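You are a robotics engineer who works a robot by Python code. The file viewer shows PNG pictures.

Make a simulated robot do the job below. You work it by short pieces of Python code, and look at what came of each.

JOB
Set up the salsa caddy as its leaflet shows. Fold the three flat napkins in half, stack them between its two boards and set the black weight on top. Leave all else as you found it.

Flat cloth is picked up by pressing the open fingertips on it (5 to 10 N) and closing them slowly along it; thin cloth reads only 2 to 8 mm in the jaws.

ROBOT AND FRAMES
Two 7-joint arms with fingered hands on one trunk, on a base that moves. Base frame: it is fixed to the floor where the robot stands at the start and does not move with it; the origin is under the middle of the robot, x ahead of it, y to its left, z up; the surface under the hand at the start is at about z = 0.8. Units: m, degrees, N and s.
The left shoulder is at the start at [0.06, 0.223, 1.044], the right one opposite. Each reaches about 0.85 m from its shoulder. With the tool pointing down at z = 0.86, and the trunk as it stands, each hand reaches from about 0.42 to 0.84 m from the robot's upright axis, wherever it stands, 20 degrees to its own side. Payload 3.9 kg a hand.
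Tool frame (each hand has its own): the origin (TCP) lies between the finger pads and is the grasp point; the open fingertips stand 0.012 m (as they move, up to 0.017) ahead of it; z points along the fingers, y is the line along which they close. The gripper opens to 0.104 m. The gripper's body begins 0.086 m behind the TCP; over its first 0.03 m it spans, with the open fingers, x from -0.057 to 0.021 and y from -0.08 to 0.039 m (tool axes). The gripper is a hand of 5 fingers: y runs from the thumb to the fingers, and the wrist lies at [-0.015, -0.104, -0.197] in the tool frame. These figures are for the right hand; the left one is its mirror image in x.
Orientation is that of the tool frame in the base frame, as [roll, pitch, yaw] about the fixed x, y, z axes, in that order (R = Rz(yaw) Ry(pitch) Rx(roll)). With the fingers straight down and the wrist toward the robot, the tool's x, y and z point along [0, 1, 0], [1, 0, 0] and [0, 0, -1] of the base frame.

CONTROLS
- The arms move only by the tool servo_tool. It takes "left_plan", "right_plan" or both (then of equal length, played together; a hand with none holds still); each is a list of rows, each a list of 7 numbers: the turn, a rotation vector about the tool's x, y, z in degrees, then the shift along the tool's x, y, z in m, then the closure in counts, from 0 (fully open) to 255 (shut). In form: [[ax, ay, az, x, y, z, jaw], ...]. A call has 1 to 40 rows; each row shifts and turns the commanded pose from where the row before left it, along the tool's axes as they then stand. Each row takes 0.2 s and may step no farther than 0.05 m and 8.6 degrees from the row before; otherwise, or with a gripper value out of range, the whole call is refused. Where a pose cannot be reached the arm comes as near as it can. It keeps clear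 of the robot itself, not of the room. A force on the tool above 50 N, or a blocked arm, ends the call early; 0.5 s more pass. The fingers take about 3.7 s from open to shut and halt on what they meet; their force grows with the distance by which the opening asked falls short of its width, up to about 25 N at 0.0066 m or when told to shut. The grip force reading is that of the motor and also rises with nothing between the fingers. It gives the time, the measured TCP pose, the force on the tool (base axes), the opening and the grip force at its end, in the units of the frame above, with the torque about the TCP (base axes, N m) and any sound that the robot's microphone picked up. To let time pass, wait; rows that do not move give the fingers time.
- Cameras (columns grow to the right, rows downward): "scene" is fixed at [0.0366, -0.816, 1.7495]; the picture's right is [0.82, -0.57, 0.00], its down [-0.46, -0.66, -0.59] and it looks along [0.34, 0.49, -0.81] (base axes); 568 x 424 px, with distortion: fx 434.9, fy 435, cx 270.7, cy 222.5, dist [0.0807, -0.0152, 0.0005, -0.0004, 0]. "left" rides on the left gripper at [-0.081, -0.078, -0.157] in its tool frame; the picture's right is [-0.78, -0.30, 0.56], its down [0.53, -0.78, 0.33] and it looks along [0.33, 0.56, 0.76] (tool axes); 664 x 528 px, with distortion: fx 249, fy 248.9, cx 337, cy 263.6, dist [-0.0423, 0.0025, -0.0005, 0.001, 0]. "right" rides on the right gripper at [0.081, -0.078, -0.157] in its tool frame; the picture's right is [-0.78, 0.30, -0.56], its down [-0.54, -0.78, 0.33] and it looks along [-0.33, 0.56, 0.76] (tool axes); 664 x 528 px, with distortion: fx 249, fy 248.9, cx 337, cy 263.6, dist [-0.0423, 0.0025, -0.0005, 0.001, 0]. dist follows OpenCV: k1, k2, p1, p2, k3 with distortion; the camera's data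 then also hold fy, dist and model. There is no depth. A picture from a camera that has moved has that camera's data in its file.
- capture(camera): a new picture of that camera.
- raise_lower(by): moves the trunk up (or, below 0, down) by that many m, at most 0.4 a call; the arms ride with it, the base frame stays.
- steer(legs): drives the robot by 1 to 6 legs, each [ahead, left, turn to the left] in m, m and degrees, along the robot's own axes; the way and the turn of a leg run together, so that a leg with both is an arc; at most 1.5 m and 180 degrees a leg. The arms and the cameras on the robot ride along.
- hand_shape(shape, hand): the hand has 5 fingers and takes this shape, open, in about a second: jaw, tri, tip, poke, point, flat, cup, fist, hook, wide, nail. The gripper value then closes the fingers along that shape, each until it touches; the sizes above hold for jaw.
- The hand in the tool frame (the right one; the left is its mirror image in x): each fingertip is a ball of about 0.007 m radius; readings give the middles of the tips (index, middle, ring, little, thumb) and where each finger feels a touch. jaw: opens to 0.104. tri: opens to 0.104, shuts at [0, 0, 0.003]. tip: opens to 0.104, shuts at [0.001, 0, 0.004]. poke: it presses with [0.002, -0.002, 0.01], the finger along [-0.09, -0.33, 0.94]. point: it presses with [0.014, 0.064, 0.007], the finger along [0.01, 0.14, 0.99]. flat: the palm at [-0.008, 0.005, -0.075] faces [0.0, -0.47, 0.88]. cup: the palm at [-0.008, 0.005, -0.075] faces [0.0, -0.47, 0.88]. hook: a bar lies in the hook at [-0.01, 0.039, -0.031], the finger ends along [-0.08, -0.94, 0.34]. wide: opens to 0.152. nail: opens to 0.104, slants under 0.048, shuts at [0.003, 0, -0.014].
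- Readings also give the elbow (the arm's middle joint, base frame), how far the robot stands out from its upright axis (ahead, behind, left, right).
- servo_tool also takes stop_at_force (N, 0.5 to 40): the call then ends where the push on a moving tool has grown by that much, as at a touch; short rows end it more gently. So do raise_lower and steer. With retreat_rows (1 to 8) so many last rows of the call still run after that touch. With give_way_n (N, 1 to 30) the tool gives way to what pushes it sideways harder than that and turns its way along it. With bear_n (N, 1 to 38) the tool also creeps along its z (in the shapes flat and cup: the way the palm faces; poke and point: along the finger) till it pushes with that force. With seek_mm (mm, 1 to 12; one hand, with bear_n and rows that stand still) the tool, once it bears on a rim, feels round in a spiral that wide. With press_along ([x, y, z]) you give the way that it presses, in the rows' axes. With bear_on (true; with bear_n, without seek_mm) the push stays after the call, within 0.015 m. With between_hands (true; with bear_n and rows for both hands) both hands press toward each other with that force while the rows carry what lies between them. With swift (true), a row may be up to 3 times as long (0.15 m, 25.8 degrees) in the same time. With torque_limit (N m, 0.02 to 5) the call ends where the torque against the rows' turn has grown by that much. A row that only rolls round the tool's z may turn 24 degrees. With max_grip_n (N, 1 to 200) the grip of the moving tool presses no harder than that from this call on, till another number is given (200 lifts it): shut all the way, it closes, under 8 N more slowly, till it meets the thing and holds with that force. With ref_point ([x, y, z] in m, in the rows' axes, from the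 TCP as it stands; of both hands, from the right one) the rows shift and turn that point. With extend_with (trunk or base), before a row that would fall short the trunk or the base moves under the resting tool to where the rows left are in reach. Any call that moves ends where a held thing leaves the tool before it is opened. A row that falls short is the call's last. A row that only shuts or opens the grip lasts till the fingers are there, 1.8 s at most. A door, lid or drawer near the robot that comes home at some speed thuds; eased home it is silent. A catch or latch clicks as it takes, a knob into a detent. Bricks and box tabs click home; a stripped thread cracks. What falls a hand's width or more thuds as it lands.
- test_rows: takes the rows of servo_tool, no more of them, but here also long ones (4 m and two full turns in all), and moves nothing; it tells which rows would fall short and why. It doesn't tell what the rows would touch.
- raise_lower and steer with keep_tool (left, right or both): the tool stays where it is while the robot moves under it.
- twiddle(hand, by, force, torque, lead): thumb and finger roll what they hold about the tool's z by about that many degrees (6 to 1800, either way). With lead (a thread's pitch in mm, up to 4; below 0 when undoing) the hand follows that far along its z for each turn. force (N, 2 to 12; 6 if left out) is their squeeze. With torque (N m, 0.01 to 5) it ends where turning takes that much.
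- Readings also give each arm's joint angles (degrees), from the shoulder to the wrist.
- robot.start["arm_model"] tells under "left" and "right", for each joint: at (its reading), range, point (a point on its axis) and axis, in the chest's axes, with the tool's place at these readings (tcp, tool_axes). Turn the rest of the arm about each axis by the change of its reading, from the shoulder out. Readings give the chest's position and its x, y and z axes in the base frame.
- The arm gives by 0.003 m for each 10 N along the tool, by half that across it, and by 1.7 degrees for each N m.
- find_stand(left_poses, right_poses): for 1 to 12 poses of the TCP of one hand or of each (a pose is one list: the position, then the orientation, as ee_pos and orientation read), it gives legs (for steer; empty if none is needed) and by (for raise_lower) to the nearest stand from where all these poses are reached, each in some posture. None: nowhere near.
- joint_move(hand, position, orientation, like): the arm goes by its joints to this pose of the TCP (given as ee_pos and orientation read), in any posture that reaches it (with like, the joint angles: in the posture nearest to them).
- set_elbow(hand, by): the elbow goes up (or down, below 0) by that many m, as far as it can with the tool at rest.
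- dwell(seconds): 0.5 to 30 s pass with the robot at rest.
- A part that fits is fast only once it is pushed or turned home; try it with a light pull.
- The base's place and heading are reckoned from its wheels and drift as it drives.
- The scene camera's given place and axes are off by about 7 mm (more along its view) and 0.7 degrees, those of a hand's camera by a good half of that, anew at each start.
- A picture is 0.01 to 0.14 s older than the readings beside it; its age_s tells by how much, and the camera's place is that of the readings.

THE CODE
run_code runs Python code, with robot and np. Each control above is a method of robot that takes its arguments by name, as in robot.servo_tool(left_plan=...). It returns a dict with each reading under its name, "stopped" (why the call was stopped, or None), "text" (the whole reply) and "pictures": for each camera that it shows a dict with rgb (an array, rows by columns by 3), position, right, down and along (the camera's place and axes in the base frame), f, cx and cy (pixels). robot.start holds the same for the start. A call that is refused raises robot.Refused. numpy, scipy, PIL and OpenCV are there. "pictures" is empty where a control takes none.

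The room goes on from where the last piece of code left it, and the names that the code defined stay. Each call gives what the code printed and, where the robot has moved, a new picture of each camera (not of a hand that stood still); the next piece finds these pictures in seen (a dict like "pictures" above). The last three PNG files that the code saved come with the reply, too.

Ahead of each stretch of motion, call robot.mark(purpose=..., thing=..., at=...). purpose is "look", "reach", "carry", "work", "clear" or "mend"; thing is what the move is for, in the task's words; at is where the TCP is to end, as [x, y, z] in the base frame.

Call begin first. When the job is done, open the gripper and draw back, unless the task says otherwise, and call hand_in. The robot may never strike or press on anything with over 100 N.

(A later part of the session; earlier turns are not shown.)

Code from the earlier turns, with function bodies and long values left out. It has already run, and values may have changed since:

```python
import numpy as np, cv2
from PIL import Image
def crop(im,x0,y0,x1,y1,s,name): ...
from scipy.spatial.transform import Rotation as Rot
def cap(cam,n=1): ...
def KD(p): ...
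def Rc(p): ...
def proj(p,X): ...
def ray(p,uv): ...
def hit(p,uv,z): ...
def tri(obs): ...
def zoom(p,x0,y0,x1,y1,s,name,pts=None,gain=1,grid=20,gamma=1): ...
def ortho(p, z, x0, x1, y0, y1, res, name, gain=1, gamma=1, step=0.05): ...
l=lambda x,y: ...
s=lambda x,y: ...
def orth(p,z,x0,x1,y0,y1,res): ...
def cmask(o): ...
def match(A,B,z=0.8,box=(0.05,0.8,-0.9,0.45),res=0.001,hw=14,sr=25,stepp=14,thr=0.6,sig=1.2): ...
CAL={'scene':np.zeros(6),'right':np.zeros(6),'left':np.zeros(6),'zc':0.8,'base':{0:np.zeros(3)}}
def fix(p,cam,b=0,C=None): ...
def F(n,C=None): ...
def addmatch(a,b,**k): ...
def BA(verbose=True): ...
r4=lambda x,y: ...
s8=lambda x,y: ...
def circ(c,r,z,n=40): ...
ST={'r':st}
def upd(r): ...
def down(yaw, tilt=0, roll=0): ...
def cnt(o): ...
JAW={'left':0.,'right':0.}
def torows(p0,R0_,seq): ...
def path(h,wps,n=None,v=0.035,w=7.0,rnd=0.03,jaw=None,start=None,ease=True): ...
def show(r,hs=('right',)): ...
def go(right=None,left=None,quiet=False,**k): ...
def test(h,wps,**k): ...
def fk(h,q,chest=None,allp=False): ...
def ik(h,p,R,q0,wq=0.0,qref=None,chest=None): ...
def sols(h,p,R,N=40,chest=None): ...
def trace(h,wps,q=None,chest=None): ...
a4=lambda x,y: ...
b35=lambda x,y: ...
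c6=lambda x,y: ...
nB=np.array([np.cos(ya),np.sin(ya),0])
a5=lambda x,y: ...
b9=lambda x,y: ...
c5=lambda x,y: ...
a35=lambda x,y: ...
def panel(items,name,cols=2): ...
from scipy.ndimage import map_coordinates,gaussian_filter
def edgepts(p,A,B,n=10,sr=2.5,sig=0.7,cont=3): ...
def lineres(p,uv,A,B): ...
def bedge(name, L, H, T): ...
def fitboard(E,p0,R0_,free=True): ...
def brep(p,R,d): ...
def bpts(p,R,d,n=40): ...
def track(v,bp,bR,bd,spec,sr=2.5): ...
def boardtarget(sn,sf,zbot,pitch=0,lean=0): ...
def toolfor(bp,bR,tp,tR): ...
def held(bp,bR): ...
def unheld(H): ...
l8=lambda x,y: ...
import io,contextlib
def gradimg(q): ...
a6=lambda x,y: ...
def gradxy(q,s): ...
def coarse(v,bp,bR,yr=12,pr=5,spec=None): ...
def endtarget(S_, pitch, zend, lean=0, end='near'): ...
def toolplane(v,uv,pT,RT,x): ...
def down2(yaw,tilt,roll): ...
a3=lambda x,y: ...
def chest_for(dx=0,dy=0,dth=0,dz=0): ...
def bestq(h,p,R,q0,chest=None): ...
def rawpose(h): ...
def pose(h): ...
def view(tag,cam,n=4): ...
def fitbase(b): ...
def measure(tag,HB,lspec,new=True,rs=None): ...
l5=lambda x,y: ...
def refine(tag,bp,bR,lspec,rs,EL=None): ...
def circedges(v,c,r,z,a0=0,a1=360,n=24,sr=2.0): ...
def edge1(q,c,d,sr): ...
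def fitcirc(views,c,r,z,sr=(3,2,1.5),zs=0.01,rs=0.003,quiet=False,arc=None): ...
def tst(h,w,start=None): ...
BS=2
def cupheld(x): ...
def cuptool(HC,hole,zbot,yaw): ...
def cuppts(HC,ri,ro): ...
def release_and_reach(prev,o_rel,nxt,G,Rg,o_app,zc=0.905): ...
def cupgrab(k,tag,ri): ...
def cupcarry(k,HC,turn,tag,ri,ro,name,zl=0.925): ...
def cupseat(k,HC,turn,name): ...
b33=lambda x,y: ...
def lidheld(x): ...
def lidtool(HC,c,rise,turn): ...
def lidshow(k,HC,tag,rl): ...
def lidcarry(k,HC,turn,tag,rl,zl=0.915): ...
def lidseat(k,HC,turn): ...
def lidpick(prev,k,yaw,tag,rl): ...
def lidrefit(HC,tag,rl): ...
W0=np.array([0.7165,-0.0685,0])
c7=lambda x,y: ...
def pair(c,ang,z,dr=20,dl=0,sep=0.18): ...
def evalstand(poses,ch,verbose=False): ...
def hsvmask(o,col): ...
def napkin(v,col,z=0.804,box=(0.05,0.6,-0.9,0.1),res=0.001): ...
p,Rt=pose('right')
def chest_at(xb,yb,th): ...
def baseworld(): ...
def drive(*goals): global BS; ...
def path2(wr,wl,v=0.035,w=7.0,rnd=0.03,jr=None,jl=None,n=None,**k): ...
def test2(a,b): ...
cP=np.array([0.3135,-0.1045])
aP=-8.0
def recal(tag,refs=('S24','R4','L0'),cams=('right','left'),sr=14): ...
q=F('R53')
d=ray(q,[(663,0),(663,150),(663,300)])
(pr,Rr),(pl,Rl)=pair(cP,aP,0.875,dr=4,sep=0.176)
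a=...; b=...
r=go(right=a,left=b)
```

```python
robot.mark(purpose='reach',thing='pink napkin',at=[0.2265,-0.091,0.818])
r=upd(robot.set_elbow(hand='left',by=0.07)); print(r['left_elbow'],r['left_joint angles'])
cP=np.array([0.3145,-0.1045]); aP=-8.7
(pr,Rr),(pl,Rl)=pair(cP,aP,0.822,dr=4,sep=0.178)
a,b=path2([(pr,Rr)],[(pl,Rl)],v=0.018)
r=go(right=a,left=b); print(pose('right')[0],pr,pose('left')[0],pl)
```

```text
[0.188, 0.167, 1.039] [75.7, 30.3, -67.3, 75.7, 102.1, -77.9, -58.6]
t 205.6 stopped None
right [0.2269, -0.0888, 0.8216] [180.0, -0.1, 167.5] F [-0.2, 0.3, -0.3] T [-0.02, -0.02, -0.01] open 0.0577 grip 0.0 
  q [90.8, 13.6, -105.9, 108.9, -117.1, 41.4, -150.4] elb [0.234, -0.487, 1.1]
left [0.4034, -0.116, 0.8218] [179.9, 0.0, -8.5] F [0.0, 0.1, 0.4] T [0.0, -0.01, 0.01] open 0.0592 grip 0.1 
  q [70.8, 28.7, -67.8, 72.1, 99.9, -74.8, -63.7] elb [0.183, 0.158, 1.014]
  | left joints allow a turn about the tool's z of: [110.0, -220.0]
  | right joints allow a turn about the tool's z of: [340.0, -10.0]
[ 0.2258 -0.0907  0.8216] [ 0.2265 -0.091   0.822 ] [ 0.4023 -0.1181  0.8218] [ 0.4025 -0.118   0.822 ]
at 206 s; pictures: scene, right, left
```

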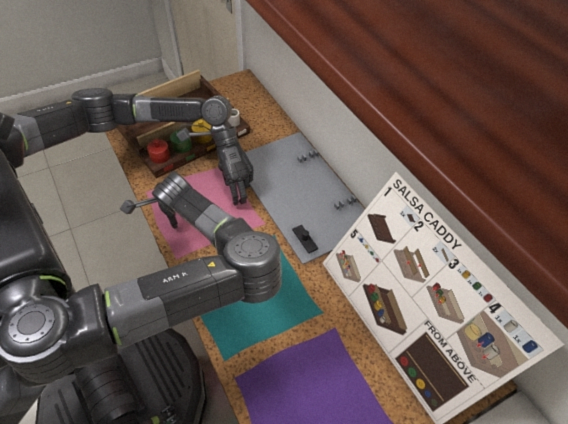

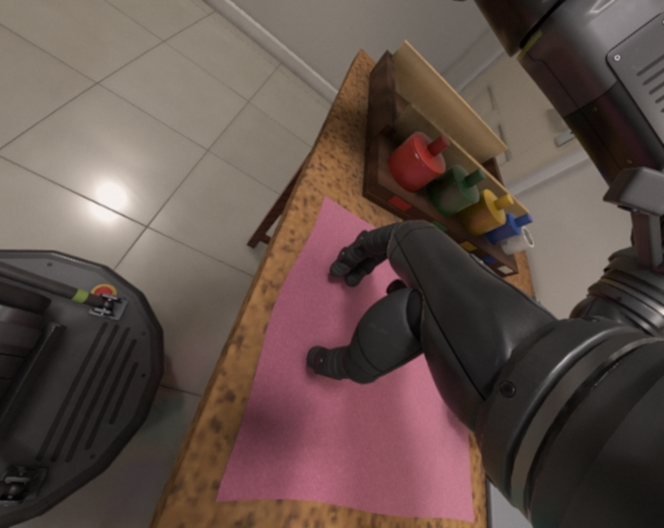

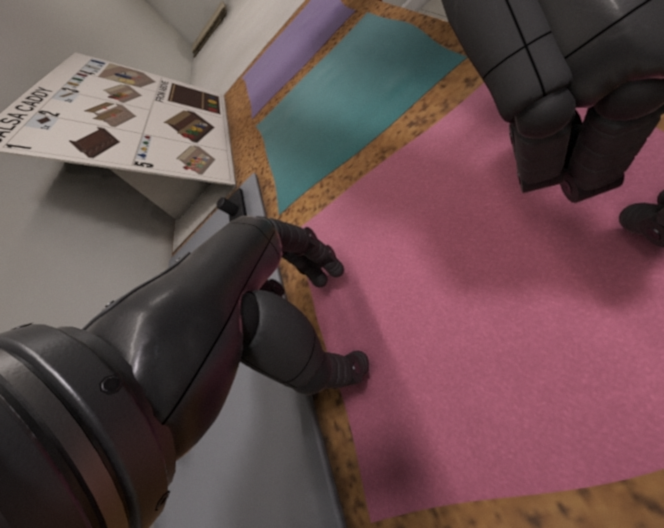

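```python
def pinchrows(o0=0.06,nw=6,nc=14):
    return [[0,0,0,0,0,0,cnt(o0)]]*nw+[[0,0,0,0,0,0,cnt(o)] for o in np.linspace(o0,0,nc+1)[1:]]+[[0,0,0,0,0,0,255]]*3
robot.mark(purpose='work',thing='pink napkin',at=[0.2265,-0.091,0.815])
r=go(right=pinchrows(),left=pinchrows(),bear_n=7,max_grip_n=15); print(r['right_fingertips'],r['left_fingertips'])
```

```text
t 208.2 stopped stopped in row 9 (right hand): the held thing left the tool; the commanded pose is now the measured one
right [0.2276, -0.0876, 0.8127] [179.6, -0.2, 167.5] F [-0.1, -0.1, 2.2] T [0.02, 0.0, 0.0] open 0.0443 grip 0.0 
  q [89.5, 13.5, -106.4, 108.0, -118.4, 40.5, -150.4] elb [0.234, -0.486, 1.092]
left [0.4037, -0.1195, 0.8114] [179.3, 0.1, -8.6] F [-0.4, -0.5, 3.0] T [0.03, -0.06, 0.04] open 0.044 grip 0.1 
  q [69.6, 27.9, -67.6, 70.8, 99.7, -74.2, -65.0] elb [0.183, 0.154, 1.008]
  | left joints allow a turn about the tool's z of: [100.0, -220.0]
  | right joints allow a turn about the tool's z of: [340.0, -10.0]
  | stopped in row 9 (right hand): the held thing left the tool; the commanded pose is now the measured one
[[0.0093, 0.0301, 0.0037], [-0.0081, 0.0305, 0.004], [-0.025, -0.0085, -0.0559], [-0.036, -0.0081, -0.0617], [0.0009, -0.0301, 0.0037]] [[-0.0082, 0.0314, 0.0038], [0.009, 0.0301, 0.0039], [0.0244, -0.0071, -0.0549], [0.0352, -0.008, -0.0626], [0.0003, -0.0301, 0.0023]]
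at 209 s; pictures: scene, right, left
```

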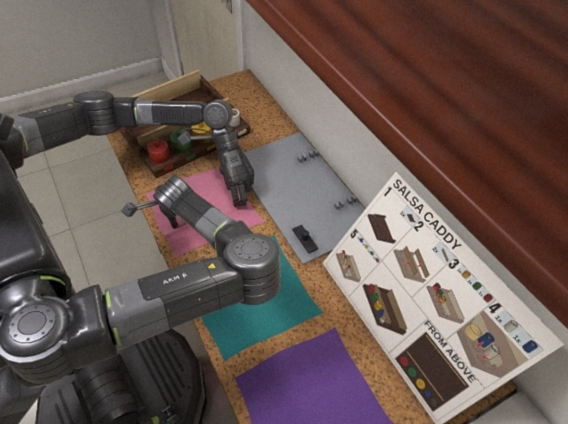

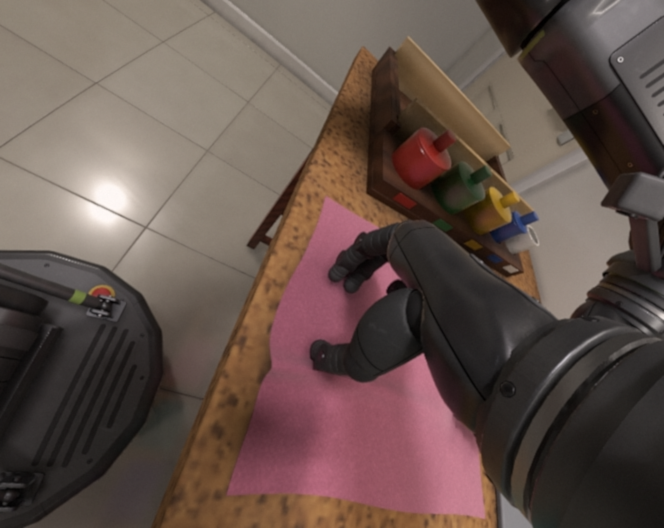

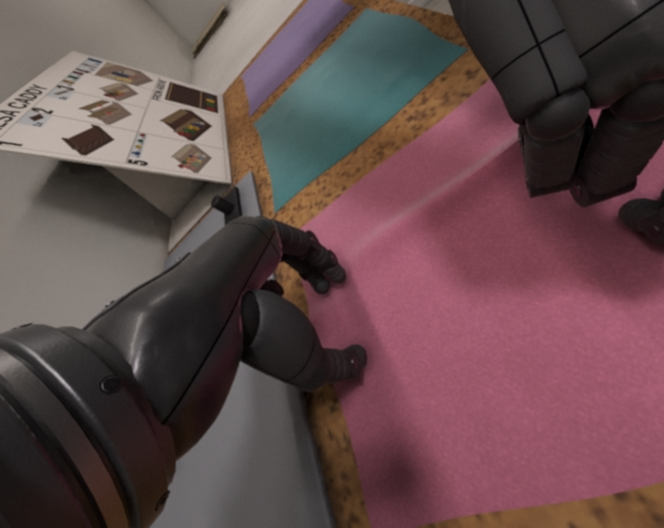

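```python
view('R54','right');view('L54','left');view('S54','scene',8)
zoom(F('R54'),220,180,500,528,3,'a.png',gamma=0.9)
zoom(F('L54'),270,60,664,450,2.6,'b.png',gamma=0.9)
zoom(F('S54'),130,150,280,270,7,'c.png',gamma=0.9,grid=10)
```

```text
at 209 s; pictures: a.png, b.png, c.png
```

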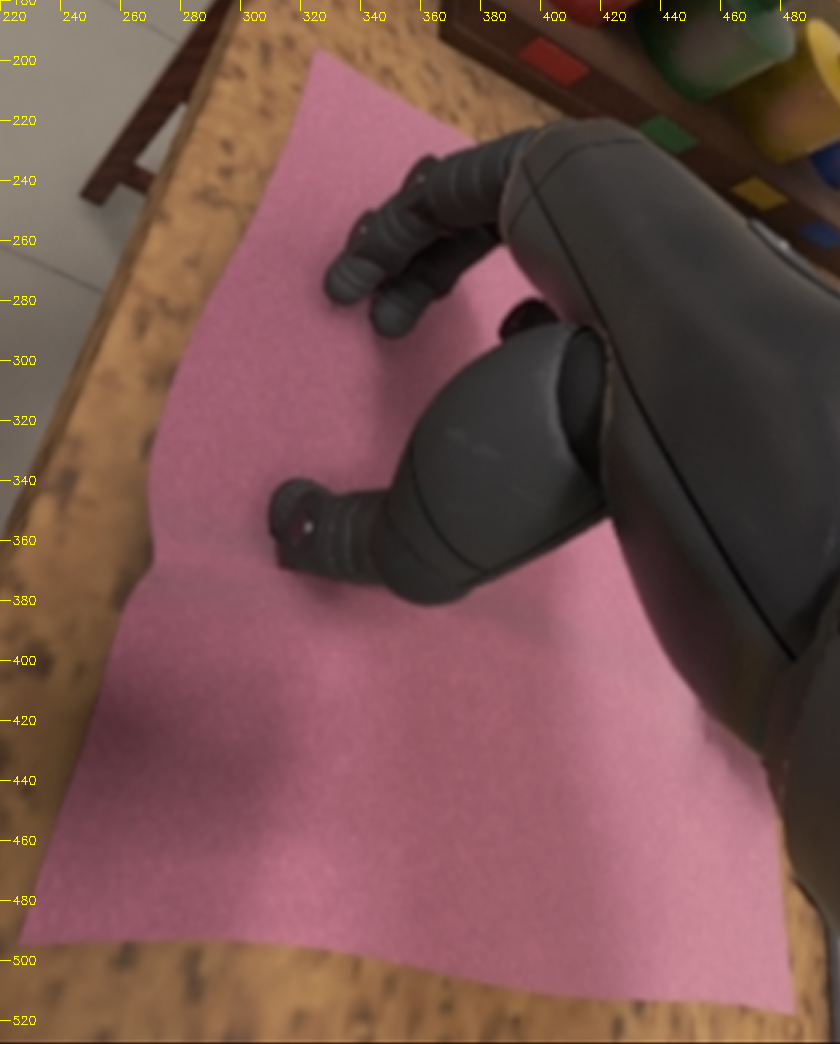

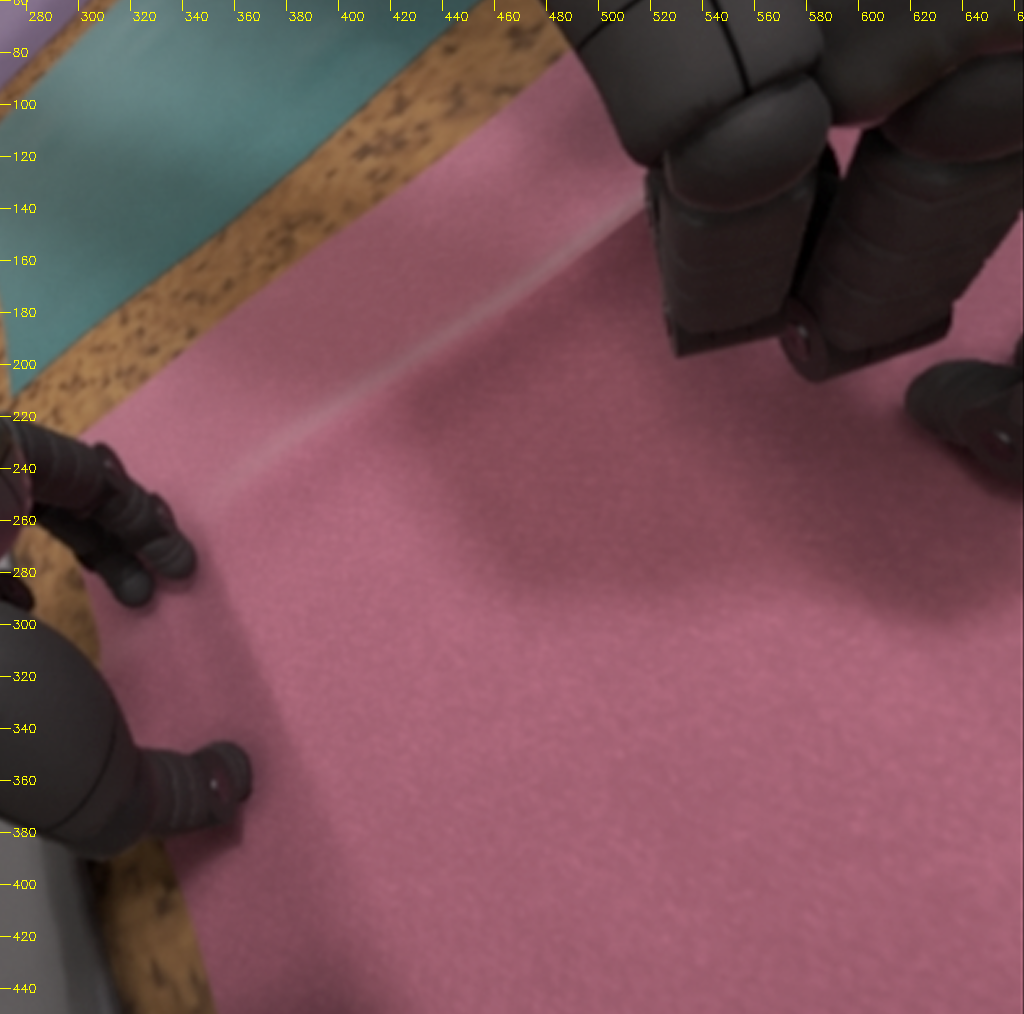

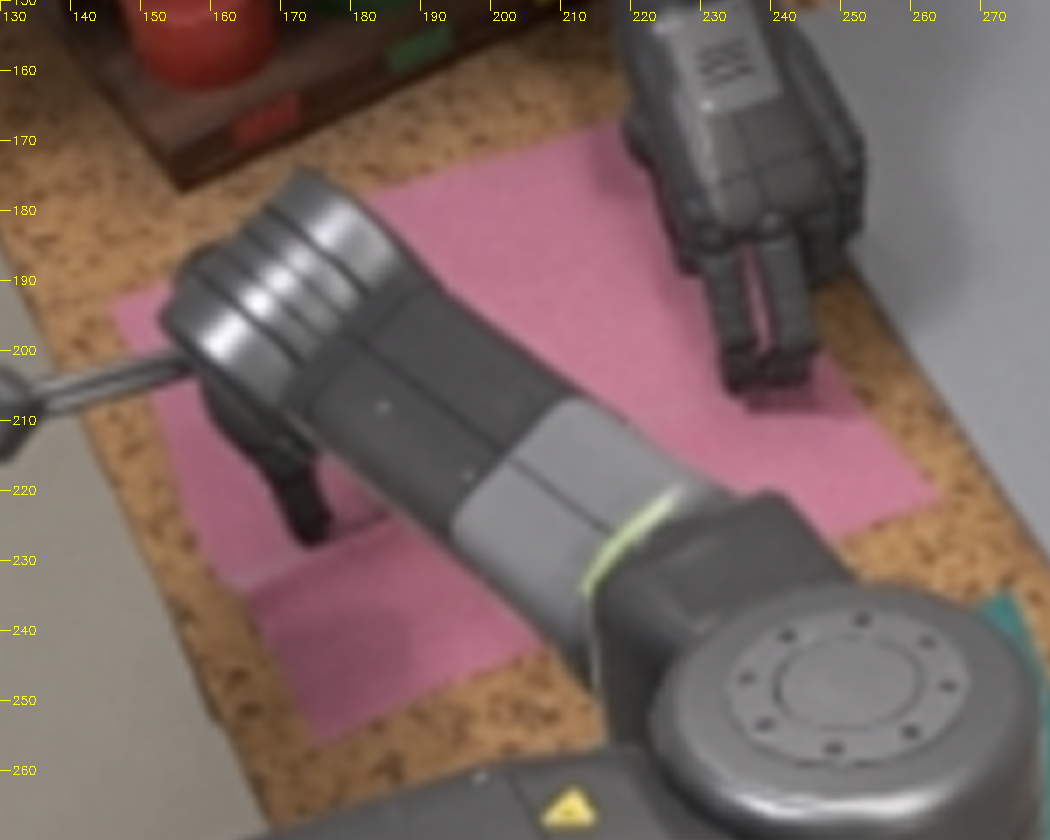

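```python
def tipsw(h):
    p,R=pose(h); return p+R.apply(ST['r'][h+'_fingertips'])
def orthos(views,z,box,res,name,pts=None,gamma=0.85,cols=None):
    ims=[]
    for v in views:
        o=ortho(F(v),z,*box,res,None,gamma=gamma)
        if pts is not None:
            for P_ in pts: cv2.circle(o,(int((box[3]-P_[1])/res),int((box[1]-P_[0])/res)),3,(255,255,255),1)
        cv2.putText(o,v,(40,o.shape[0]-8),0,0.6,(255,255,255),1); ims.append(o)
    Image.fromarray(np.concatenate(ims,1)).save(name)
tp_=np.r_[tipsw('right')[[0,1,4]],tipsw('left')[[0,1,4]]]; print(tp_)
orthos(['R54','L54','S54'],0.804,(0.15,0.48,-0.28,0.06),0.0007,'a.png',pts=np.r_[tp_[:,:2],[[0.453,-0.002],[0.421,-0.243],[0.179,-0.210],[0.209,0.032]]])
print(ST['r']['text'])
```

```text
[[ 0.224  -0.058   0.8092]
 [ 0.2411 -0.0614  0.8089]
 [ 0.2191 -0.1186  0.8088]
 [ 0.3897 -0.1515  0.808 ]
 [ 0.4069 -0.1528  0.8079]
 [ 0.4074 -0.0919  0.8087]]
clock: 208.2
left_ee_pos: [0.4037, -0.1195, 0.8114]
left_orientation: [179.3, 0.1, -8.6]
left_contact_force: [-0.4, -0.5, 3.0]
left_mean force: [-0.34, 0.07, 3.68]
left_torque: [0.03, -0.06, 0.04]
left_opening: 0.044
left_grip_force: 0.1
left_shape: tri
left_fingertips: [[-0.0082, 0.0314, 0.0038], [0.009, 0.0301, 0.0039], [0.0244, -0.0071, -0.0549], [0.0352, -0.008, -0.0626], [0.0003, -0.0301, 0.0023]]
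left_joint angles: [69.6, 27.9, -67.6, 70.8, 99.7, -74.2, -65.0]
left_elbow: [0.183, 0.154, 1.008]
right_ee_pos: [0.2276, -0.0876, 0.8127]
right_orientation: [179.6, -0.2, 167.5]
right_contact_force: [-0.1, -0.1, 2.2]
right_mean force: [-0.26, 0.11, 4.13]
right_torque: [0.02, 0.0, 0.0]
right_opening: 0.0443
right_grip_force: 0.0
right_shape: tri
right_fingertips: [[0.0093, 0.0301, 0.0037], [-0.0081, 0.0305, 0.004], [-0.025, -0.0085, -0.0559], [-0.036, -0.0081, -0.0617], [0.0009, -0.0301, 0.0037]]
right_joint angles: [89.5, 13.5, -106.4, 108.0, -118.4, 40.5, -150.4]
right_elbow: [0.234, -0.486, 1.092]
left joints allow a turn about the tool's z of: [100.0, -220.0]
right joints allow a turn about the tool's z of: [340.0, -10.0]
trunk travel left (down, up): [-0.244, 0.147]
robot x, y, heading: [-0.1251, -0.2061, 0.4]
stands out: [0.61, 0.4, 0.44, 0.34]
chest position: [-0.1268, -0.2066, 1.1288]
chest axes: [[0.9967, 0.0049, -0.0807], [-0.005, 1.0, -0.0006], [0.0807, 0.001, 0.9967]]
stopped in row 9 (right hand): the held thing left the tool; the commanded pose is now the measured one
at 209 s; pictures: a.png
```

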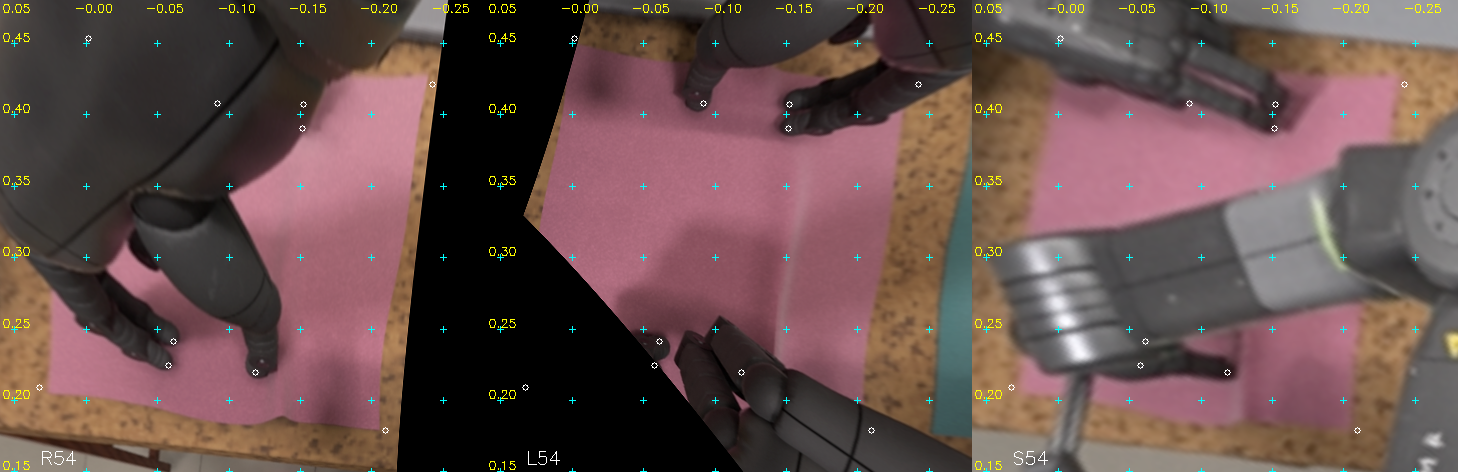

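```python
def nearedge(v,ys,z=0.804,x0=0.15,x1=0.24):
    q=F(v); xs=np.arange(x0,x1,0.0002); out=[]
    for y in ys:
        uv=proj(q,np.c_[xs,np.full_like(xs,y),np.full_like(xs,z)]); c=np.array([map_coordinates(q['rgb'][...,k].astype(float),uv.T[::-1],order=1) for k in range(3)])
        s_=gaussian_filter((c[2]-c[1])/(c.sum(0)+1),2); mid=(np.median(s_[-60:])+np.percentile(s_[:150],30))/2
        i=len(s_)-1
        while i>0 and s_[i]>mid: i-=1
        out.append(xs[i])
    return np.array(out)
ys=np.arange(0.02,-0.205,-0.0075); e0=nearedge('R53',ys,x1=0.222); e1=nearedge('R54',ys,x0=0.168,x1=0.212); q=F('R54'); c=q['position']; print(c)
for y,a,b in zip(ys,e0,e1):
    h=(b-a)/(b-c[0])*(c[2]-0.804); print('%.3f %.4f %.4f h=%.4f y_true=%.3f'%(y,a,b,h,y-(y-c[1])*h/(c[2]-0.804)))
zoom(F('S54'),150,205,200,250,20,'a.png',gamma=0.9,grid=10)
zoom(F('R54'),245,300,365,420,8,'b.png',gain=1.5,gamma=1.5,grid=10)
```

```text
[ 0.1279 -0.1499  0.9766]
0.020 0.2062 0.2036 h=-0.0059 y_true=0.026
0.013 0.2054 0.2034 h=-0.0046 y_true=0.017
0.005 0.2044 0.2030 h=-0.0032 y_true=0.008
-0.002 0.2030 0.2024 h=-0.0014 y_true=-0.001
-0.010 0.2018 0.2016 h=-0.0005 y_true=-0.010
-0.017 0.2004 0.2004 h=-0.0000 y_true=-0.017
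-0.025 0.1984 0.1990 h=0.0015 y_true=-0.026
-0.033 0.1966 0.1974 h=0.0020 y_true=-0.034
-0.040 0.1950 0.1962 h=0.0030 y_true=-0.042
-0.048 0.1930 0.1946 h=0.0041 y_true=-0.050
-0.055 0.1910 0.1928 h=0.0048 y_true=-0.058
-0.062 0.1888 0.1906 h=0.0050 y_true=-0.065
-0.070 0.1866 0.1886 h=0.0057 y_true=-0.073
-0.077 0.1852 0.1868 h=0.0047 y_true=-0.079
-0.085 0.1842 0.1856 h=0.0042 y_true=-0.087
-0.092 0.1826 0.1840 h=0.0043 y_true=-0.094
-0.100 0.1820 0.1832 h=0.0037 y_true=-0.101
-0.107 0.1818 0.1828 h=0.0031 y_true=-0.108
-0.115 0.1812 0.1826 h=0.0044 y_true=-0.116
-0.122 0.1814 0.1836 h=0.0068 y_true=-0.124
-0.130 0.1816 0.1860 h=0.0131 y_true=-0.132
-0.138 0.1814 0.1882 h=0.0195 y_true=-0.139
-0.145 0.1812 0.1848 h=0.0109 y_true=-0.145
-0.152 0.1810 0.1840 h=0.0092 y_true=-0.152
-0.160 0.1806 0.1836 h=0.0093 y_true=-0.159
-0.168 0.1804 0.1832 h=0.0087 y_true=-0.167
-0.175 0.1800 0.1824 h=0.0076 y_true=-0.174
-0.182 0.1790 0.1814 h=0.0077 y_true=-0.181
-0.190 0.1782 0.1804 h=0.0072 y_true=-0.188
-0.198 0.1774 0.1796 h=0.0073 y_true=-0.195
at 209 s; pictures: a.png, b.png
```

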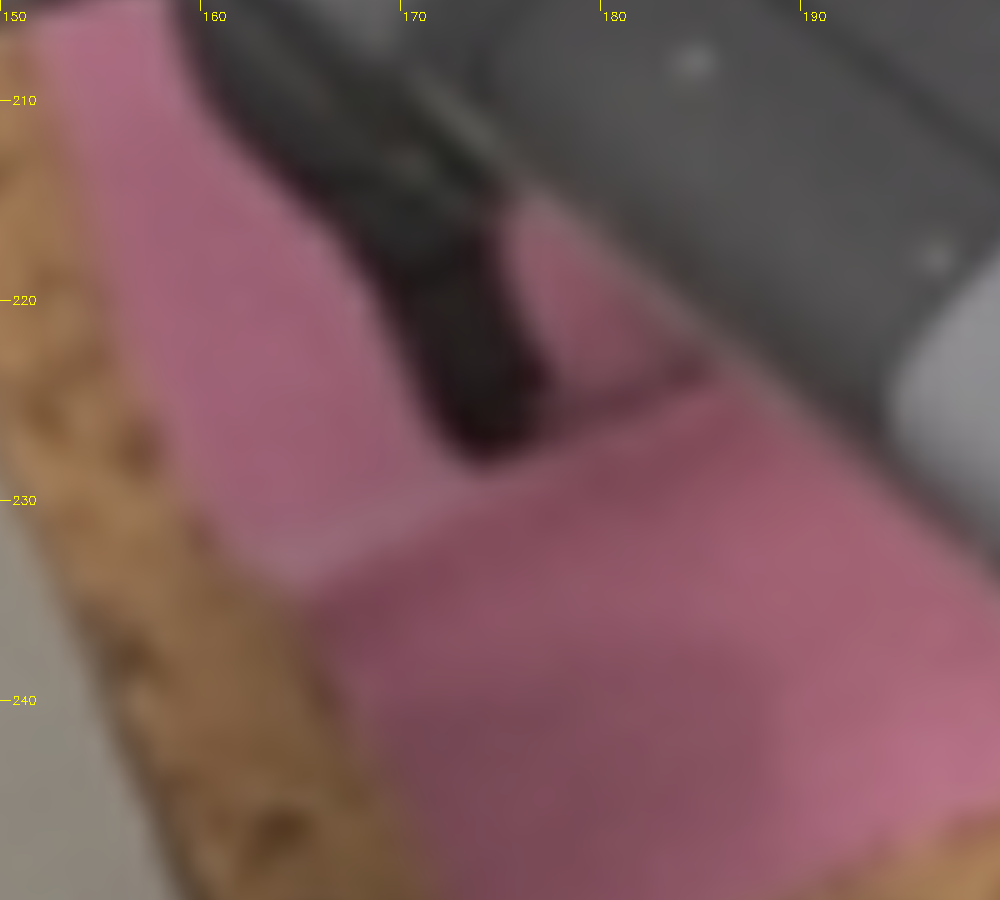

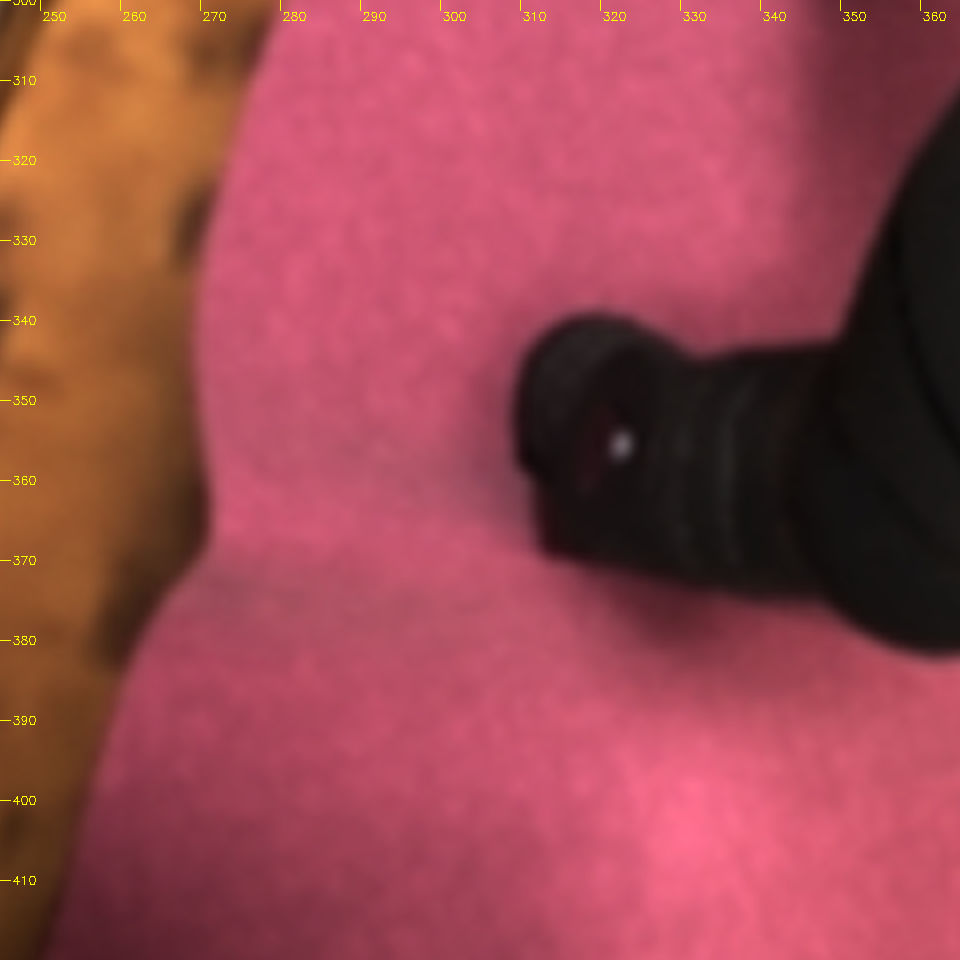

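```python
import inspect
view('Rp1','right',4); view('Lp1','left',4); view('Sp1','scene',4)
from PIL import Image
zoom(F('Rp1'),150,100,560,430,2.5,'a.png'); zoom(F('Lp1'),110,100,520,430,2.5,'b.png'); zoom(F('Sp1'),100,100,400,350,3.5,'c.png')
```

```text
at 209 s; pictures: a.png, b.png, c.png
```

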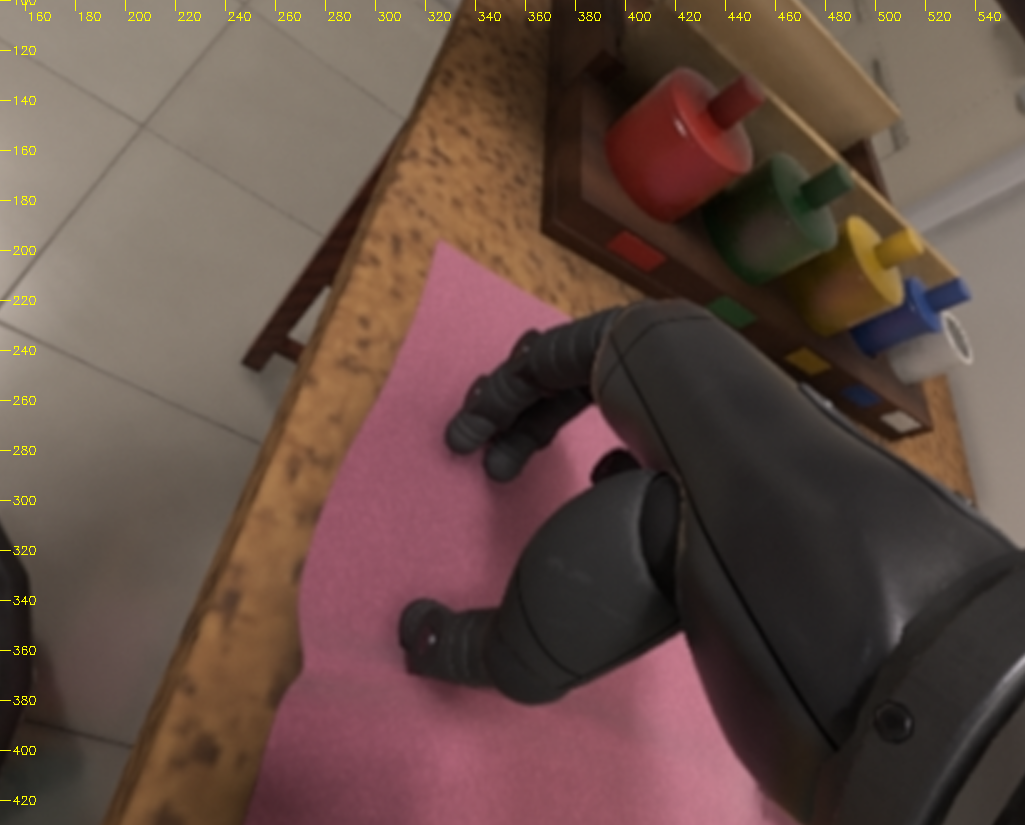

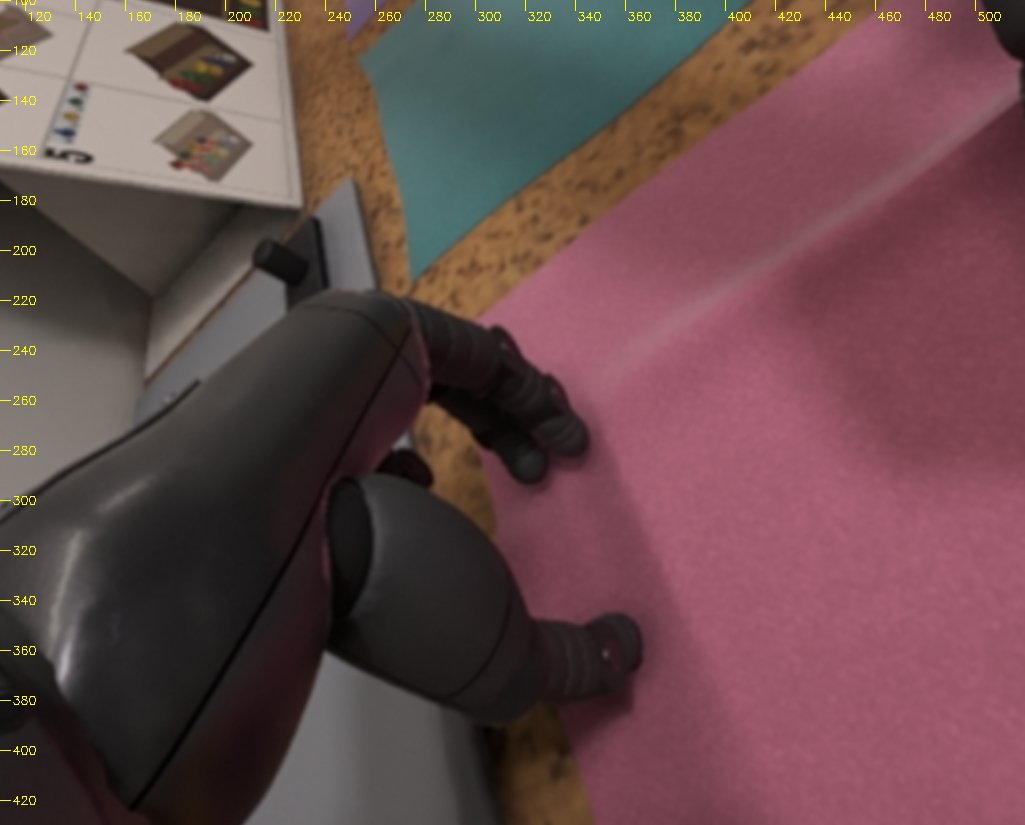

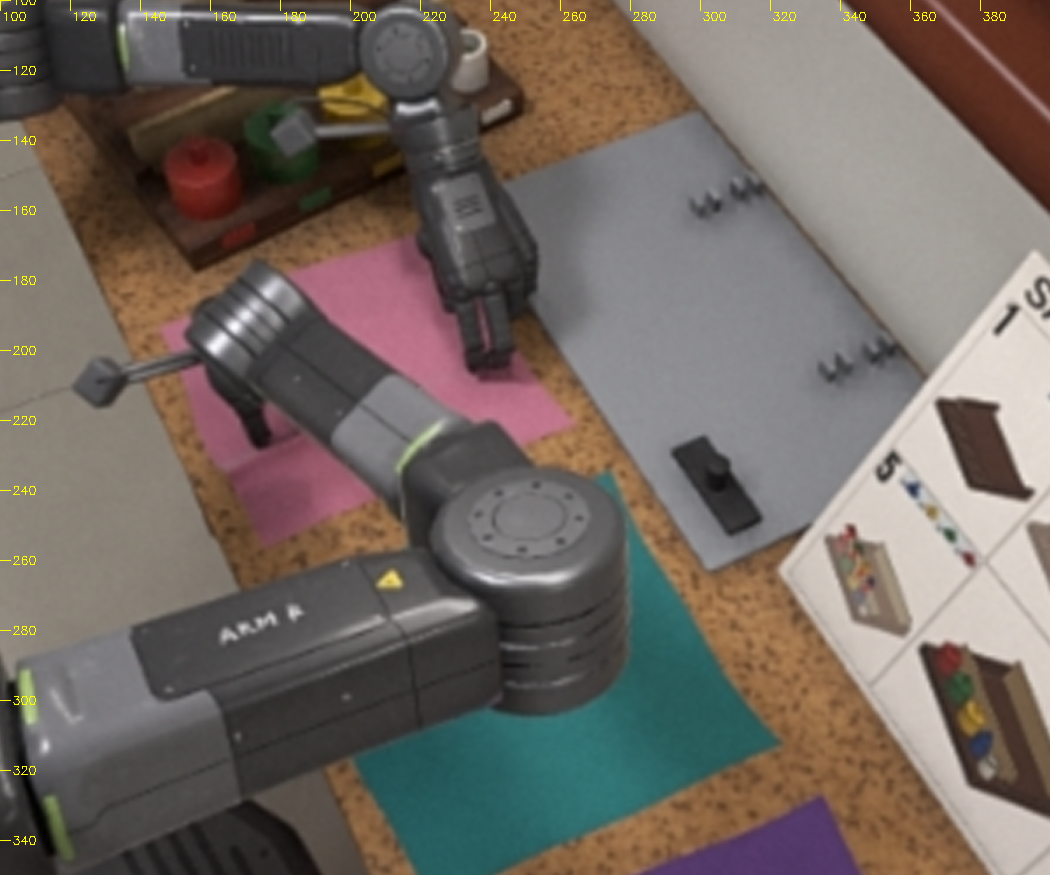

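```python
zoom(F('Rp1'),210,180,370,528,3.2,'a.png',gamma=0.8)
ortho(F('Rp1'),0.804,0.14,0.34,-0.25,0.06,0.0003,'b.png')
ortho(F('Lp1'),0.804,0.14,0.48,-0.27,0.06,0.00035,'c.png')
```

```text
at 209 s; pictures: a.png, b.png, c.png
```

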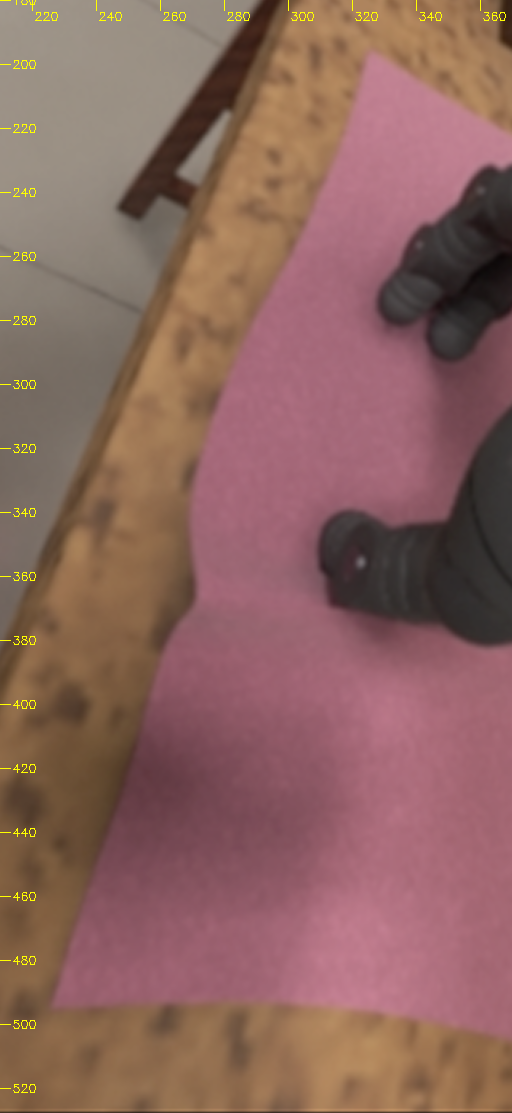

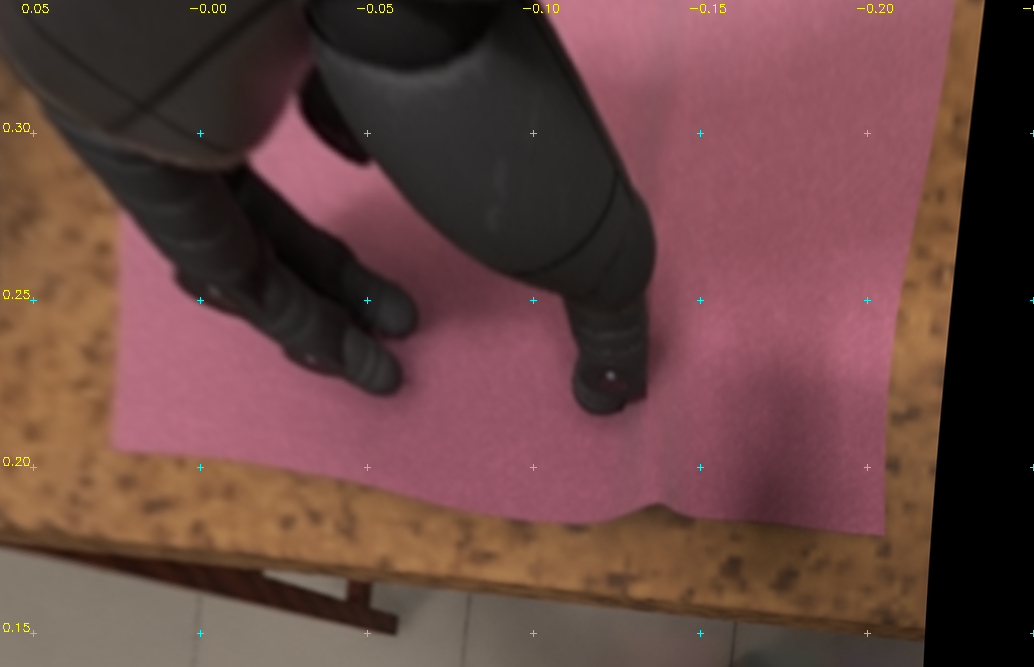

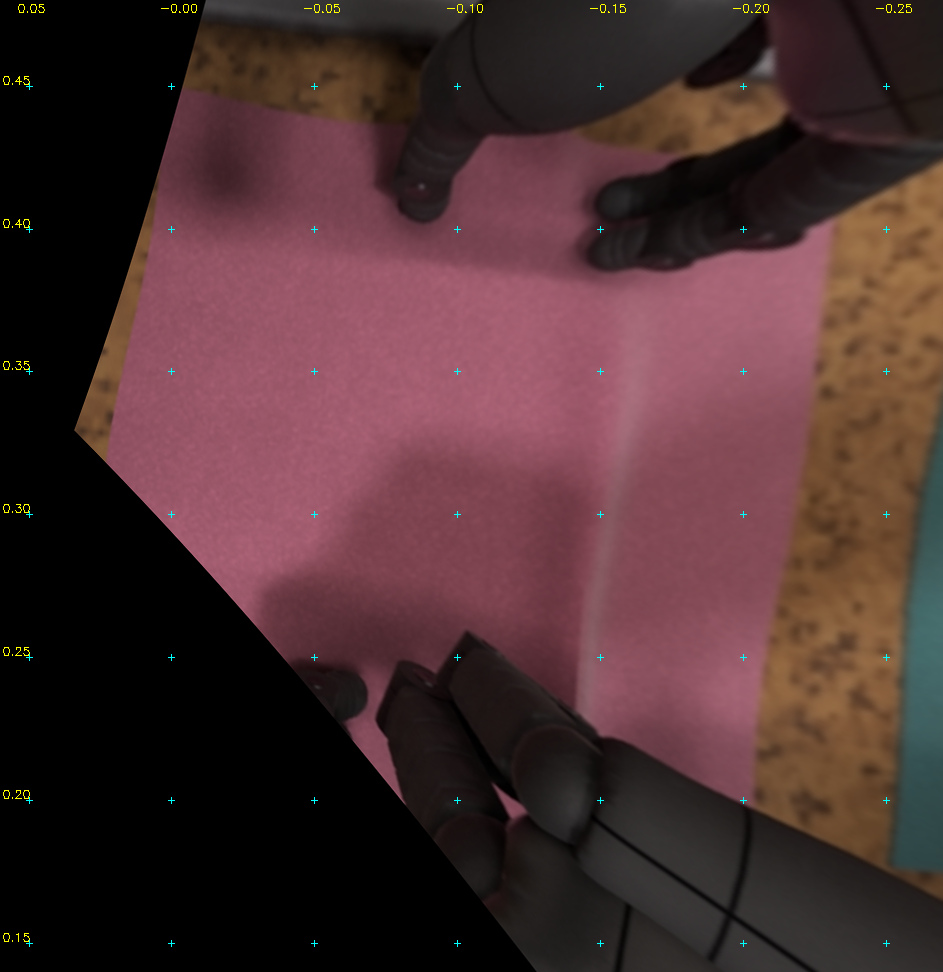

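```python
robot.mark(purpose='mend',thing='pink napkin',at=[0.2265,-0.0915,0.812])
pr,Rr=pose('right'); pl,Rl=pose('left')
tr=np.array([0.2265,-0.0915,0.836]); tl=np.array([0.4026,-0.114,0.836])
Rr2=down(78,tilt=1.0); Rl2=down(-97.5,tilt=1.0)
# check that tilt lowers the thumb
print(Rr2.apply([[0,-0.06,0.002],[-0.011,0.059,0.004]]))
```

```text
[[-0.0125 -0.0586 -0.003 ]
 [ 0.023   0.0555 -0.003 ]]
at 209 s; pictures: none, as the robot has not moved
```

```python
j=cnt(0.044)
a,b=path2([(pr+[0,0,0.012],None),(tr,Rr2)],[(pl+[0,0,0.012],None),(tl,Rl2)],v=0.008,rnd=0.005,jr=j,jl=j,n=4)
go(right=a,left=b,quiet=True)
upd(robot.hand_shape(shape='jaw',hand='right')); r=upd(robot.hand_shape(shape='jaw',hand='left')); JAW['right']=JAW['left']=0
show(r,('right','left')); print(tipsw('right')); print(tipsw('left'))
view('Rp2','right',4); view('Lp2','left',4); view('Sp2','scene',4)
ortho(F('Rp2'),0.804,0.14,0.48,-0.27,0.06,0.0004,'b.png')
ortho(F('Lp2'),0.804,0.14,0.48,-0.27,0.06,0.0004,'c.png')
```

```text
t 209.7 stopped stopped in row 3 (left hand): the held thing left the tool; the commanded pose is now the measured one
right [0.227, -0.0885, 0.8286] [179.3, 0.0, 168.0] F [-0.2, 0.2, -0.5] T [0.01, -0.03, -0.02] open 0.0431 grip 0.1 
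  q [91.3, 14.1, -105.4, 109.4, -116.5, 41.1, -151.1] elb [0.234, -0.49, 1.103]
left [0.4032, -0.1136, 0.8289] [179.4, 0.1, -8.0] F [-0.2, 0.1, 0.1] T [-0.01, -0.03, 0.01] open 0.0397 grip 0.1 
  q [70.7, 29.2, -66.8, 72.7, 100.0, -75.4, -63.1] elb [0.182, 0.161, 1.015]
  | left joints allow a turn about the tool's z of: [110.0, -220.0]
  | right joints allow a turn about the tool's z of: [340.0, -10.0]
  | stopped in row 3 (left hand): the held thing left the tool; the commanded pose is now the measured one
t 211.9 stopped None
right [0.2273, -0.0884, 0.8284] [179.3, 0.0, 168.0] F [-0.1, 0.3, -0.6] T [0.0, -0.01, -0.01] open 0.0961 grip 0.0 
  q [91.3, 14.0, -105.4, 109.4, -116.4, 41.1, -151.1] elb [0.234, -0.489, 1.103]
left [0.4035, -0.1139, 0.8286] [179.4, 0.2, -8.0] F [-0.3, -0.2, 0.2] T [0.01, -0.04, 0.01] open 0.0961 grip 0.0 
  q [70.8, 29.1, -66.8, 72.5, 100.0, -75.4, -63.1] elb [0.183, 0.161, 1.014]
[[ 0.2316 -0.0361  0.8247]
 [ 0.25   -0.0346  0.8245]
 [ 0.2661 -0.0382  0.8294]
 [ 0.2797 -0.0444  0.8472]
 [ 0.2134 -0.1484  0.8272]]
[[ 0.3882 -0.1713  0.8263]
 [ 0.4053 -0.1745  0.8256]
 [ 0.423  -0.1717  0.8271]
 [ 0.438  -0.1678  0.843 ]
 [ 0.4106 -0.0588  0.8265]]
at 219 s; pictures: scene, right, left, b.png, c.png
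```

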